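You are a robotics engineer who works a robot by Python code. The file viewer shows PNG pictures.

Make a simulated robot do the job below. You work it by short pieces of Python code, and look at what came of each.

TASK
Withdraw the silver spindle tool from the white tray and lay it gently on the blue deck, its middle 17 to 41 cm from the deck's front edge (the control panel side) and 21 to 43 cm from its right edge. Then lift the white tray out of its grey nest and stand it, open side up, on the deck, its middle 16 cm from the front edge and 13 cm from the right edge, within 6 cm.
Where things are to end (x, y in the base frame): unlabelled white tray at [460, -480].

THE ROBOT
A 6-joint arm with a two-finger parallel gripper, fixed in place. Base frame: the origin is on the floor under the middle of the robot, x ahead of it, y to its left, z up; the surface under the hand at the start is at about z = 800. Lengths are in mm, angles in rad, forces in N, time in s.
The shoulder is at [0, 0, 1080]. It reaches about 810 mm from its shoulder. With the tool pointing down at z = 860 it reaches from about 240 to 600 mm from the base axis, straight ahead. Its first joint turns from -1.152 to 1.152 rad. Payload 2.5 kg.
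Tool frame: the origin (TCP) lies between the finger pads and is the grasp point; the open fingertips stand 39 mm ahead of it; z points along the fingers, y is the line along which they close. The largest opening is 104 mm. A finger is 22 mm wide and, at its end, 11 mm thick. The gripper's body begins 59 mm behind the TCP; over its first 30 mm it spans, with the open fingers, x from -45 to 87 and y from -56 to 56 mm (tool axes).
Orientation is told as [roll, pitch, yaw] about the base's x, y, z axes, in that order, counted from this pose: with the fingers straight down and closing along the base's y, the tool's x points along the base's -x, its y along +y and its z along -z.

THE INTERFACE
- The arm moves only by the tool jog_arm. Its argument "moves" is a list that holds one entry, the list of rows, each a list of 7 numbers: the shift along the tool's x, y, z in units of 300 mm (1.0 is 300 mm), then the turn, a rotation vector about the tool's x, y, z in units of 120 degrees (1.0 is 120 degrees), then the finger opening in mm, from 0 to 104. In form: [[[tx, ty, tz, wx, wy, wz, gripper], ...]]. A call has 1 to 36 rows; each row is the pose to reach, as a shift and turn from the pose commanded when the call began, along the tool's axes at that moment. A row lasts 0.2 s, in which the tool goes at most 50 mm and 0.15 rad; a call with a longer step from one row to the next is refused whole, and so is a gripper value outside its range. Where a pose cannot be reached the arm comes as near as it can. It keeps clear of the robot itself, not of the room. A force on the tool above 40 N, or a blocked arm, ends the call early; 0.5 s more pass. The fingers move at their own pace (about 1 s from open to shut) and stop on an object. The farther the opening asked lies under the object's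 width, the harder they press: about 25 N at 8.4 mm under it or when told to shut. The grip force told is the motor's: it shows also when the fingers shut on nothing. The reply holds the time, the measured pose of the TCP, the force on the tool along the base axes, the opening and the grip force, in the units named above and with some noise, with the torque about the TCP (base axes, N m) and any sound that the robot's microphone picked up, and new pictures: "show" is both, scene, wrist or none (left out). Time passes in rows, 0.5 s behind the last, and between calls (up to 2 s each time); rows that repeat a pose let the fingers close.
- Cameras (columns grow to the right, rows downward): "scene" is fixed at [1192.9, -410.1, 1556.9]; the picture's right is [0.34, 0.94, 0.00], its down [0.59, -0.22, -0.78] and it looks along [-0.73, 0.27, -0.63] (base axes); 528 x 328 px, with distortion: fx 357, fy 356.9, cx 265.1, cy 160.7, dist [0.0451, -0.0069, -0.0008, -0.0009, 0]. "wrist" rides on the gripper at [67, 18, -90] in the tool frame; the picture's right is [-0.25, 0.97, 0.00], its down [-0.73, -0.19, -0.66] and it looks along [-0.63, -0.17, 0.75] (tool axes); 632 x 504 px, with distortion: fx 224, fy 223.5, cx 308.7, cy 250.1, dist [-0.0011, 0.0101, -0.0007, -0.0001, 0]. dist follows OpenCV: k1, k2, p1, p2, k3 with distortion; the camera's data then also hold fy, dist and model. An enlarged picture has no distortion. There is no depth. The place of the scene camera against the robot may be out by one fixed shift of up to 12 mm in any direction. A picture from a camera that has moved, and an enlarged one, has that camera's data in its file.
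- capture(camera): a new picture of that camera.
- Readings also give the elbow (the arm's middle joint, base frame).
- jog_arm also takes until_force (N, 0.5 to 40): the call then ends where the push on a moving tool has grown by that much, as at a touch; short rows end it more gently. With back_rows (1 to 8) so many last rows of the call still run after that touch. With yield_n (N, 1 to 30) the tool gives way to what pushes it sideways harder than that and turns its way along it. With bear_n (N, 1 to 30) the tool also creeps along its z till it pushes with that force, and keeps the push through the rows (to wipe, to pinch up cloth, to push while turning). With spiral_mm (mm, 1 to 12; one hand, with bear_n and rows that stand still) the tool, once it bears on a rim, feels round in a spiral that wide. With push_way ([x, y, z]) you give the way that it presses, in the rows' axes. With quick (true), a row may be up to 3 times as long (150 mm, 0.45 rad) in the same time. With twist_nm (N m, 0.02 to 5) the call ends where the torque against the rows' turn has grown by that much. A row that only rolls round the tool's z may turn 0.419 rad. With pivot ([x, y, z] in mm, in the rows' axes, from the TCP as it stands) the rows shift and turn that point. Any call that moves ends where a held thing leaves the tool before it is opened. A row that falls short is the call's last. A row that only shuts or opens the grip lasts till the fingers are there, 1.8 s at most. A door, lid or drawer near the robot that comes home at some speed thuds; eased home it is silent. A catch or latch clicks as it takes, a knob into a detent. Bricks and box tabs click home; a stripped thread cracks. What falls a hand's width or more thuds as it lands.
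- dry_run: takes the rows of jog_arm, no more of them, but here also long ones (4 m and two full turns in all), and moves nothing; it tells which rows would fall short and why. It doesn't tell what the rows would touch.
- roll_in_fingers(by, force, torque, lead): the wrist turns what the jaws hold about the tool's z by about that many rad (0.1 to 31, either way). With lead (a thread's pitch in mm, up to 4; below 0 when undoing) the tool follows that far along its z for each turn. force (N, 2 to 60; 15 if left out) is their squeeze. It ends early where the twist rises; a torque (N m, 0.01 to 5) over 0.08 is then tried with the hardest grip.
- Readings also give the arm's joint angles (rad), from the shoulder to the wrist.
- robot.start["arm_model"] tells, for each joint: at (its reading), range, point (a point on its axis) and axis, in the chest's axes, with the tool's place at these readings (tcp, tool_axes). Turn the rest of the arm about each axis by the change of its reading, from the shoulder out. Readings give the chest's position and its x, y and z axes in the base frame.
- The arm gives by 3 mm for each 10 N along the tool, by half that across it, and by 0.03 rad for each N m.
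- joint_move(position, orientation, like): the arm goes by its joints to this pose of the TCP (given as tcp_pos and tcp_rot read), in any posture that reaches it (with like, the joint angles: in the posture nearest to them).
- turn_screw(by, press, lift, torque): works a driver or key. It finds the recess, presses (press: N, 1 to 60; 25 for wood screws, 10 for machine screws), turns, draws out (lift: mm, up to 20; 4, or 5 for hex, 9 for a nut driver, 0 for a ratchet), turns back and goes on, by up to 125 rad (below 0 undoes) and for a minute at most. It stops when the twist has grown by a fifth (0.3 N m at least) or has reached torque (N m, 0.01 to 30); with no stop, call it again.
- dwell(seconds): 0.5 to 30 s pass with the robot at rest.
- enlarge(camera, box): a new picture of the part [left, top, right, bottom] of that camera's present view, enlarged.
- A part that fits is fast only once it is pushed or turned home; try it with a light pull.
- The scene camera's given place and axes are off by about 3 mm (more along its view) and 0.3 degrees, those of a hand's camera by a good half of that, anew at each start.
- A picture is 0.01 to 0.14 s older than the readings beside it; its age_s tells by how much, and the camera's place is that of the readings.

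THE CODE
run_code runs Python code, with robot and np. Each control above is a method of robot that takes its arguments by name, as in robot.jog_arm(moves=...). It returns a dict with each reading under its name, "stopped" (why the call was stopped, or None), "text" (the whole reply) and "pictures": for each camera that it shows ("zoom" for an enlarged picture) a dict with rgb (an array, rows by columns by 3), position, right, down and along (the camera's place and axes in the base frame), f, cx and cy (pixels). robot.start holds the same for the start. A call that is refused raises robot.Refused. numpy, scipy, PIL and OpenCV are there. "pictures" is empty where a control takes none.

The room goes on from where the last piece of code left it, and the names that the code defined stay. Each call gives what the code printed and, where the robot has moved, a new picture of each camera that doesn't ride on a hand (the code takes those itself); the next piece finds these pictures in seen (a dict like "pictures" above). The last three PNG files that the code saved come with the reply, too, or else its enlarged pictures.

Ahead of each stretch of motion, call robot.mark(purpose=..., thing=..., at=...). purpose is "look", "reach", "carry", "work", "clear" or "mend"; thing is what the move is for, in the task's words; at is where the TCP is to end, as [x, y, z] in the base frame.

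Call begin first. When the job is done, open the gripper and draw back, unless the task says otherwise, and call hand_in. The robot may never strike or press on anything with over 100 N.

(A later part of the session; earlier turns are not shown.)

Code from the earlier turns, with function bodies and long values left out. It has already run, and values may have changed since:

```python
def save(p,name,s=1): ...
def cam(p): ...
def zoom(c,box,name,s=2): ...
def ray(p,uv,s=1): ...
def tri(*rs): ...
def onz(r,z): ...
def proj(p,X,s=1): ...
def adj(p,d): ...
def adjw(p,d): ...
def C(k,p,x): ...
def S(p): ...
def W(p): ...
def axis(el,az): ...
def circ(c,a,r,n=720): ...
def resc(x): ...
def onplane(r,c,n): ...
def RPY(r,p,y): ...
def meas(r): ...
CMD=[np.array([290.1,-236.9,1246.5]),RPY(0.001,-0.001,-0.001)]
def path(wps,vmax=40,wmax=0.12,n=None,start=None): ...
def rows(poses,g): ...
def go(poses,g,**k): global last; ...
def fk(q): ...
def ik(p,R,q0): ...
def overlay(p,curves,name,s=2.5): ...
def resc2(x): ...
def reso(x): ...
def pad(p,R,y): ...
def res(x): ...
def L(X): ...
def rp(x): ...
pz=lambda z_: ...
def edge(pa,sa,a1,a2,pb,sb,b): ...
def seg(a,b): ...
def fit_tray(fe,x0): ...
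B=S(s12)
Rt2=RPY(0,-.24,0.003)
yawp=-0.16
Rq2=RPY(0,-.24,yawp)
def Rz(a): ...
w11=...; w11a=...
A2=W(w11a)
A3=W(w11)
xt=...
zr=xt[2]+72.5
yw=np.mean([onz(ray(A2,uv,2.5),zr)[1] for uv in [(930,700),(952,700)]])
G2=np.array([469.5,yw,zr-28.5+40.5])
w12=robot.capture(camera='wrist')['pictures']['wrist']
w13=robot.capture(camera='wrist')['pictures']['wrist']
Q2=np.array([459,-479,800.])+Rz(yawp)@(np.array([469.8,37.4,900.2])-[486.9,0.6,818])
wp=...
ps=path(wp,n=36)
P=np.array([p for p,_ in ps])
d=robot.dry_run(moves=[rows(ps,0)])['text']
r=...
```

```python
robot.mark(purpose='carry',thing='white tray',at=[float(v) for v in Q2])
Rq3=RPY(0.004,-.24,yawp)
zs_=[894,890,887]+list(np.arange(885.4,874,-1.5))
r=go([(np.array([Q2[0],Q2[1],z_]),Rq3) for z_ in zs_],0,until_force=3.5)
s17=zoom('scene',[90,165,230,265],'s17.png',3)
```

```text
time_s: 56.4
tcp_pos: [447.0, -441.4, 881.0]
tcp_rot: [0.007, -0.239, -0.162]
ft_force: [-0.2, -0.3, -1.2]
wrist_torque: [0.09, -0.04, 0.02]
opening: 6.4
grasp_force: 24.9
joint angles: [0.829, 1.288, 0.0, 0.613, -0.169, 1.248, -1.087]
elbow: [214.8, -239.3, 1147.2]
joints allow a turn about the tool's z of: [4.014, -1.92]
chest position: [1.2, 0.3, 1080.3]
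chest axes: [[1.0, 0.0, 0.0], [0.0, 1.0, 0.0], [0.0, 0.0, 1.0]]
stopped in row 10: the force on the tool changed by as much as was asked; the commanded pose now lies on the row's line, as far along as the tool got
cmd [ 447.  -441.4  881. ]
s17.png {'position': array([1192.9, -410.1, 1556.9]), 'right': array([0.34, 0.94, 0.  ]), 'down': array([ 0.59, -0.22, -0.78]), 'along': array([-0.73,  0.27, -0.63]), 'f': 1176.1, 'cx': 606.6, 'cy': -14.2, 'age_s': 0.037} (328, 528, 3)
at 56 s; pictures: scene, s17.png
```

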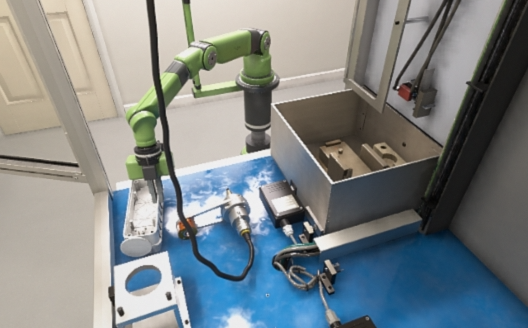

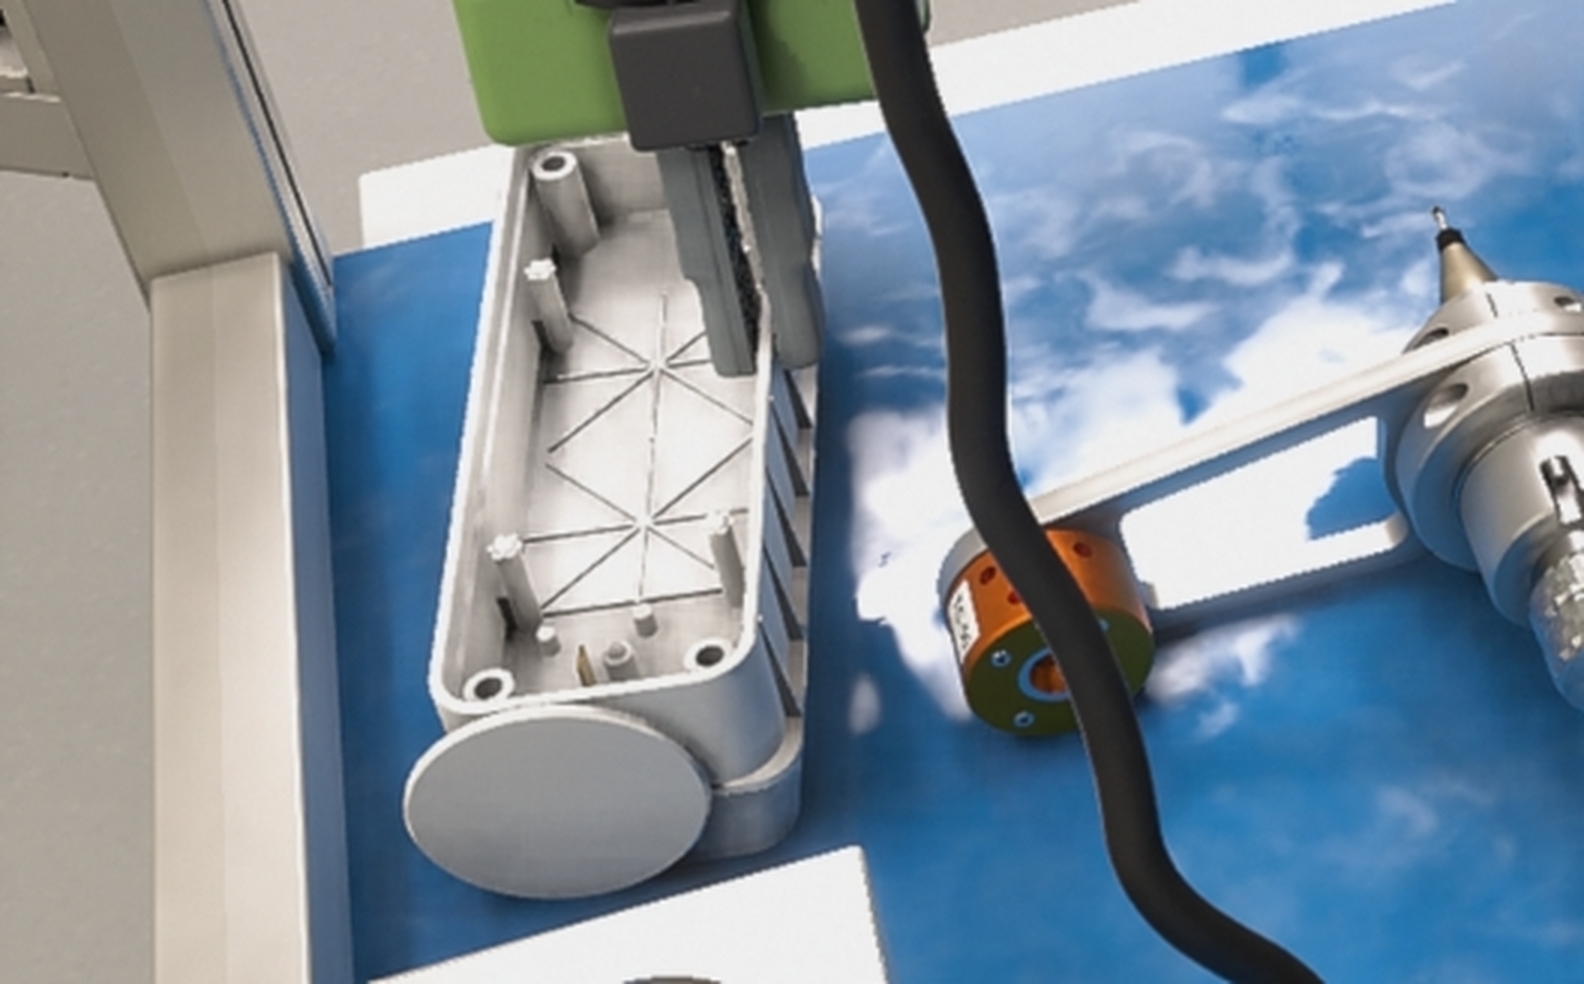

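```python
CMD[0]=np.array([Q2[0],Q2[1],881.]);CMD[1]=Rq3
E=np.array([410,-395,1030.])
robot.mark(purpose='clear',thing='white tray',at=[float(v) for v in E])
r=go([(CMD[0].copy(),Rq3)],28)
if r['opening']>22:
    ps=path([(np.array([Q2[0]-3,Q2[1],935.]),Rq3),(E,Rq3)],vmax=30)
    g=[28 if p[2]<945 else 104 for p,_ in ps]; print(g)
    r=go(ps,g)
w15=robot.capture(camera='wrist')['pictures']['wrist']; save(w15,'w15.png',2)
s18=zoom('scene',[90,165,280,283],'s18.png',3)
sc3=robot.capture(camera='scene')['pictures']['scene']; save(sc3,'sc3.png',3)
```

```text
time_s: 57.2
tcp_pos: [447.1, -441.2, 880.9]
tcp_rot: [0.007, -0.241, -0.162]
ft_force: [-0.7, 0.0, 0.0]
mean force: [-0.29, 0.05, -0.35]
wrist_torque: [-0.01, -0.02, 0.0]
opening: 28.4
grasp_force: 0.0
joint angles: [0.831, 1.292, 0.0, 0.606, -0.171, 1.253, -1.089]
elbow: [220.8, -239.2, 1144.2]
joints allow a turn about the tool's z of: [4.014, -1.92]
chest position: [1.2, 0.3, 1080.3]
chest axes: [[1.0, 0.0, 0.0], [0.0, 1.0, 0.0], [0.0, 0.0, 1.0]]
cmd [ 447.98 -439.95  881.  ]
[28, 28, 28, 104, 104, 104, 104, 104]
time_s: 59.2
tcp_pos: [406.6, -395.0, 1029.9]
tcp_rot: [0.003, -0.239, -0.16]
ft_force: [-0.4, 0.2, 0.0]
wrist_torque: [0.02, 0.0, 0.0]
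opening: 104.0
grasp_force: 0.1
joint angles: [0.824, 0.827, 0.0, 1.031, -0.195, 1.297, -1.087]
elbow: [178.9, -194.5, 1279.0]
joints allow a turn about the tool's z of: [4.014, -1.92]
chest position: [1.2, 0.3, 1080.3]
chest axes: [[1.0, 0.0, 0.0], [0.0, 1.0, 0.0], [0.0, 0.0, 1.0]]
cmd [ 410. -395. 1030.]
s18.png {'position': array([1192.9, -410.1, 1556.9]), 'right': array([0.34, 0.94, 0.  ]), 'down': array([ 0.59, -0.22, -0.78]), 'along': array([-0.73,  0.27, -0.63]), 'f': 997.5, 'cx': 485.0, 'cy': -12.0, 'age_s': 0.029} (328, 528, 3)
at 59 s; pictures: scene, w15.png, s18.png, sc3.png
```

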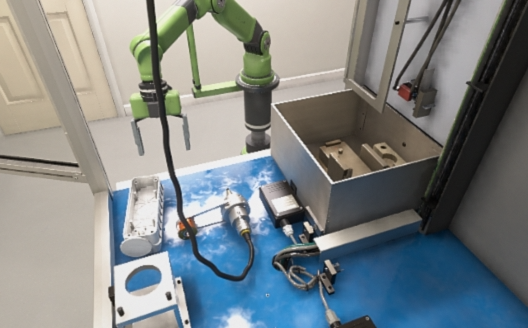

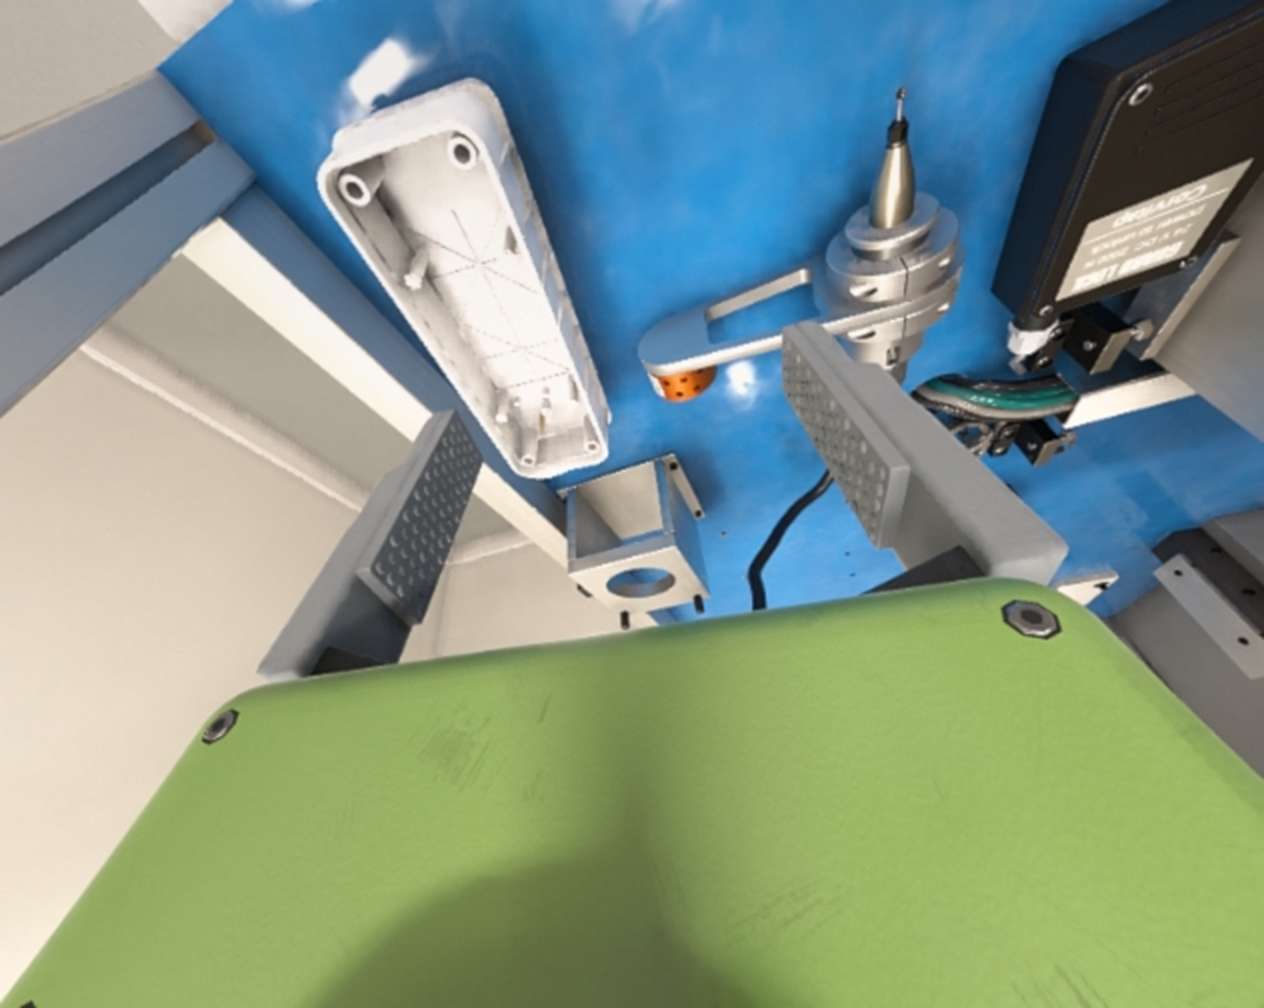

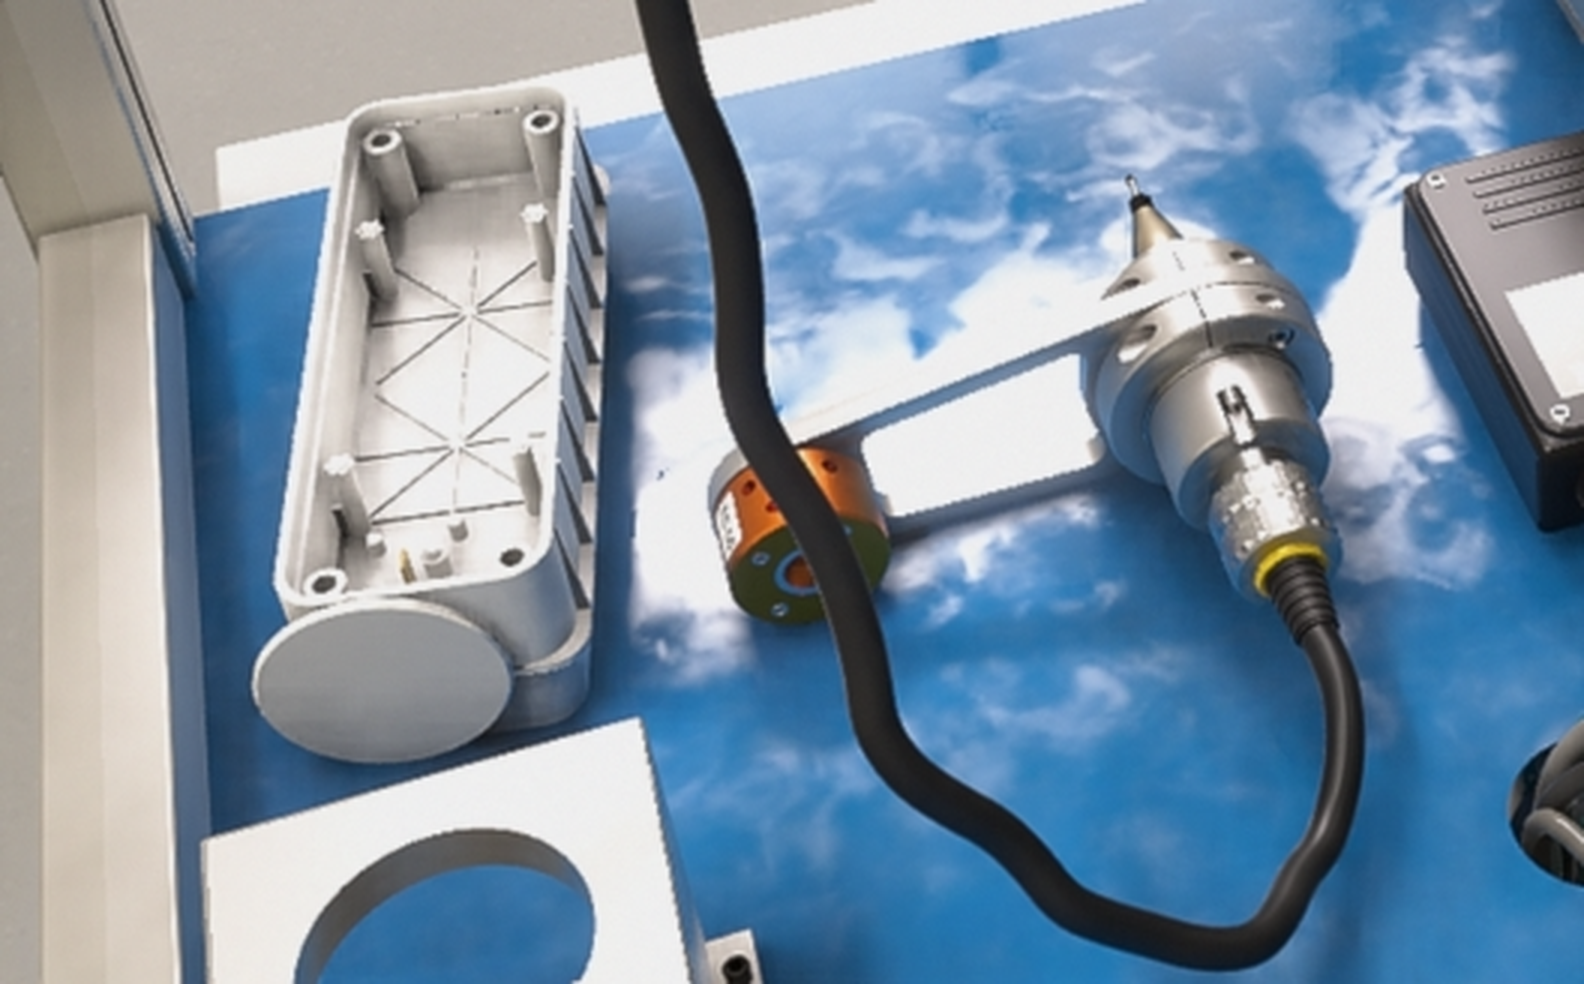

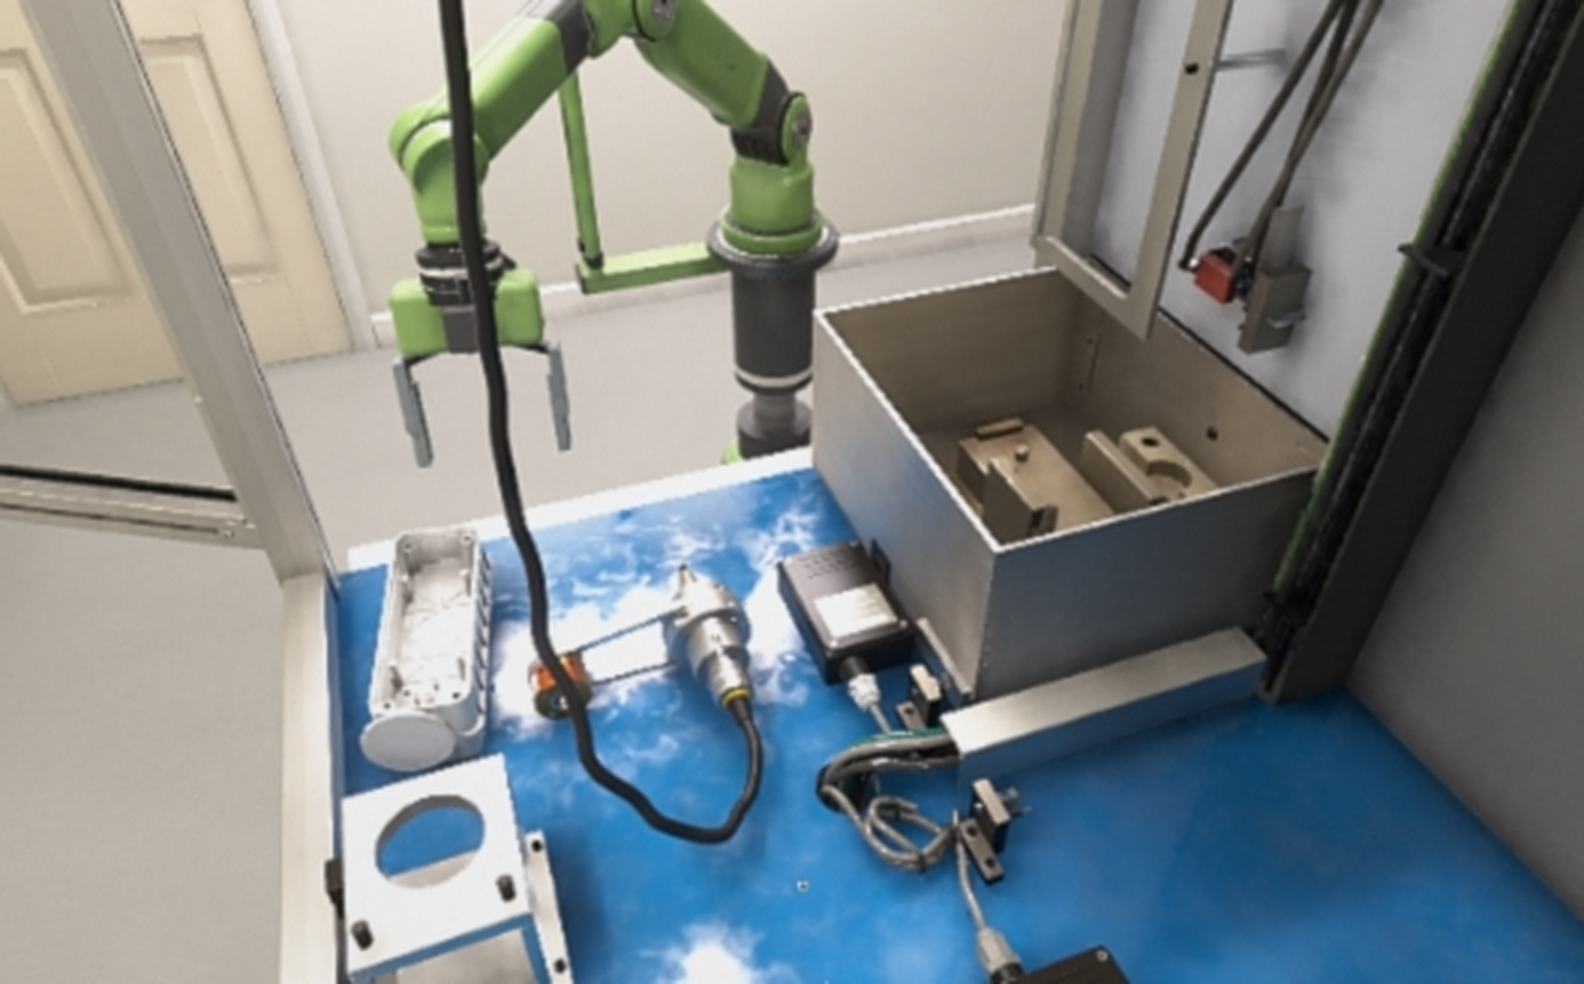

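```python
A=W(w15);B=S(s18)
xt=fit_tray([(A,2,(354,188),'bossA'),(A,2,(462,152),'bossB'),(A,2,(528,461),'bossC'),(A,2,(592,448),'bossD'),(B,3,(382,141),'bossA'),(B,3,(541,121),'bossB'),(B,3,(324,583),'bossC'),(B,3,(512,556),'bossD')],[460,-480,800,0,0,-.16])
tip=tri(ray(A,(902,92),2),ray(B,(1130,178),3)); col=tri(ray(A,(906,318),2),ray(B,(1193,287),3)); print(tip,col)
print('tray from edges',xt[0]-300,xt[1]+610,'collar from edges',col[0][0]-300,col[0][1]+610)
```

```text
tray [458.934, -481.121, 797.663, 0.002, -0.004, -0.165] 1.13
(array([ 436.71, -251.53,  836.9 ]), [0.2, 0.2]) (array([ 533.33, -255.1 ,  874.92]), [0.6, 0.6])
tray from edges 158.9339358037414 128.87856298710727 collar from edges 233.3281064439593 354.8966876461093
at 59 s; pictures: none, as the robot has not moved
```

Request:
hand_in()

```text
Handed in.
```

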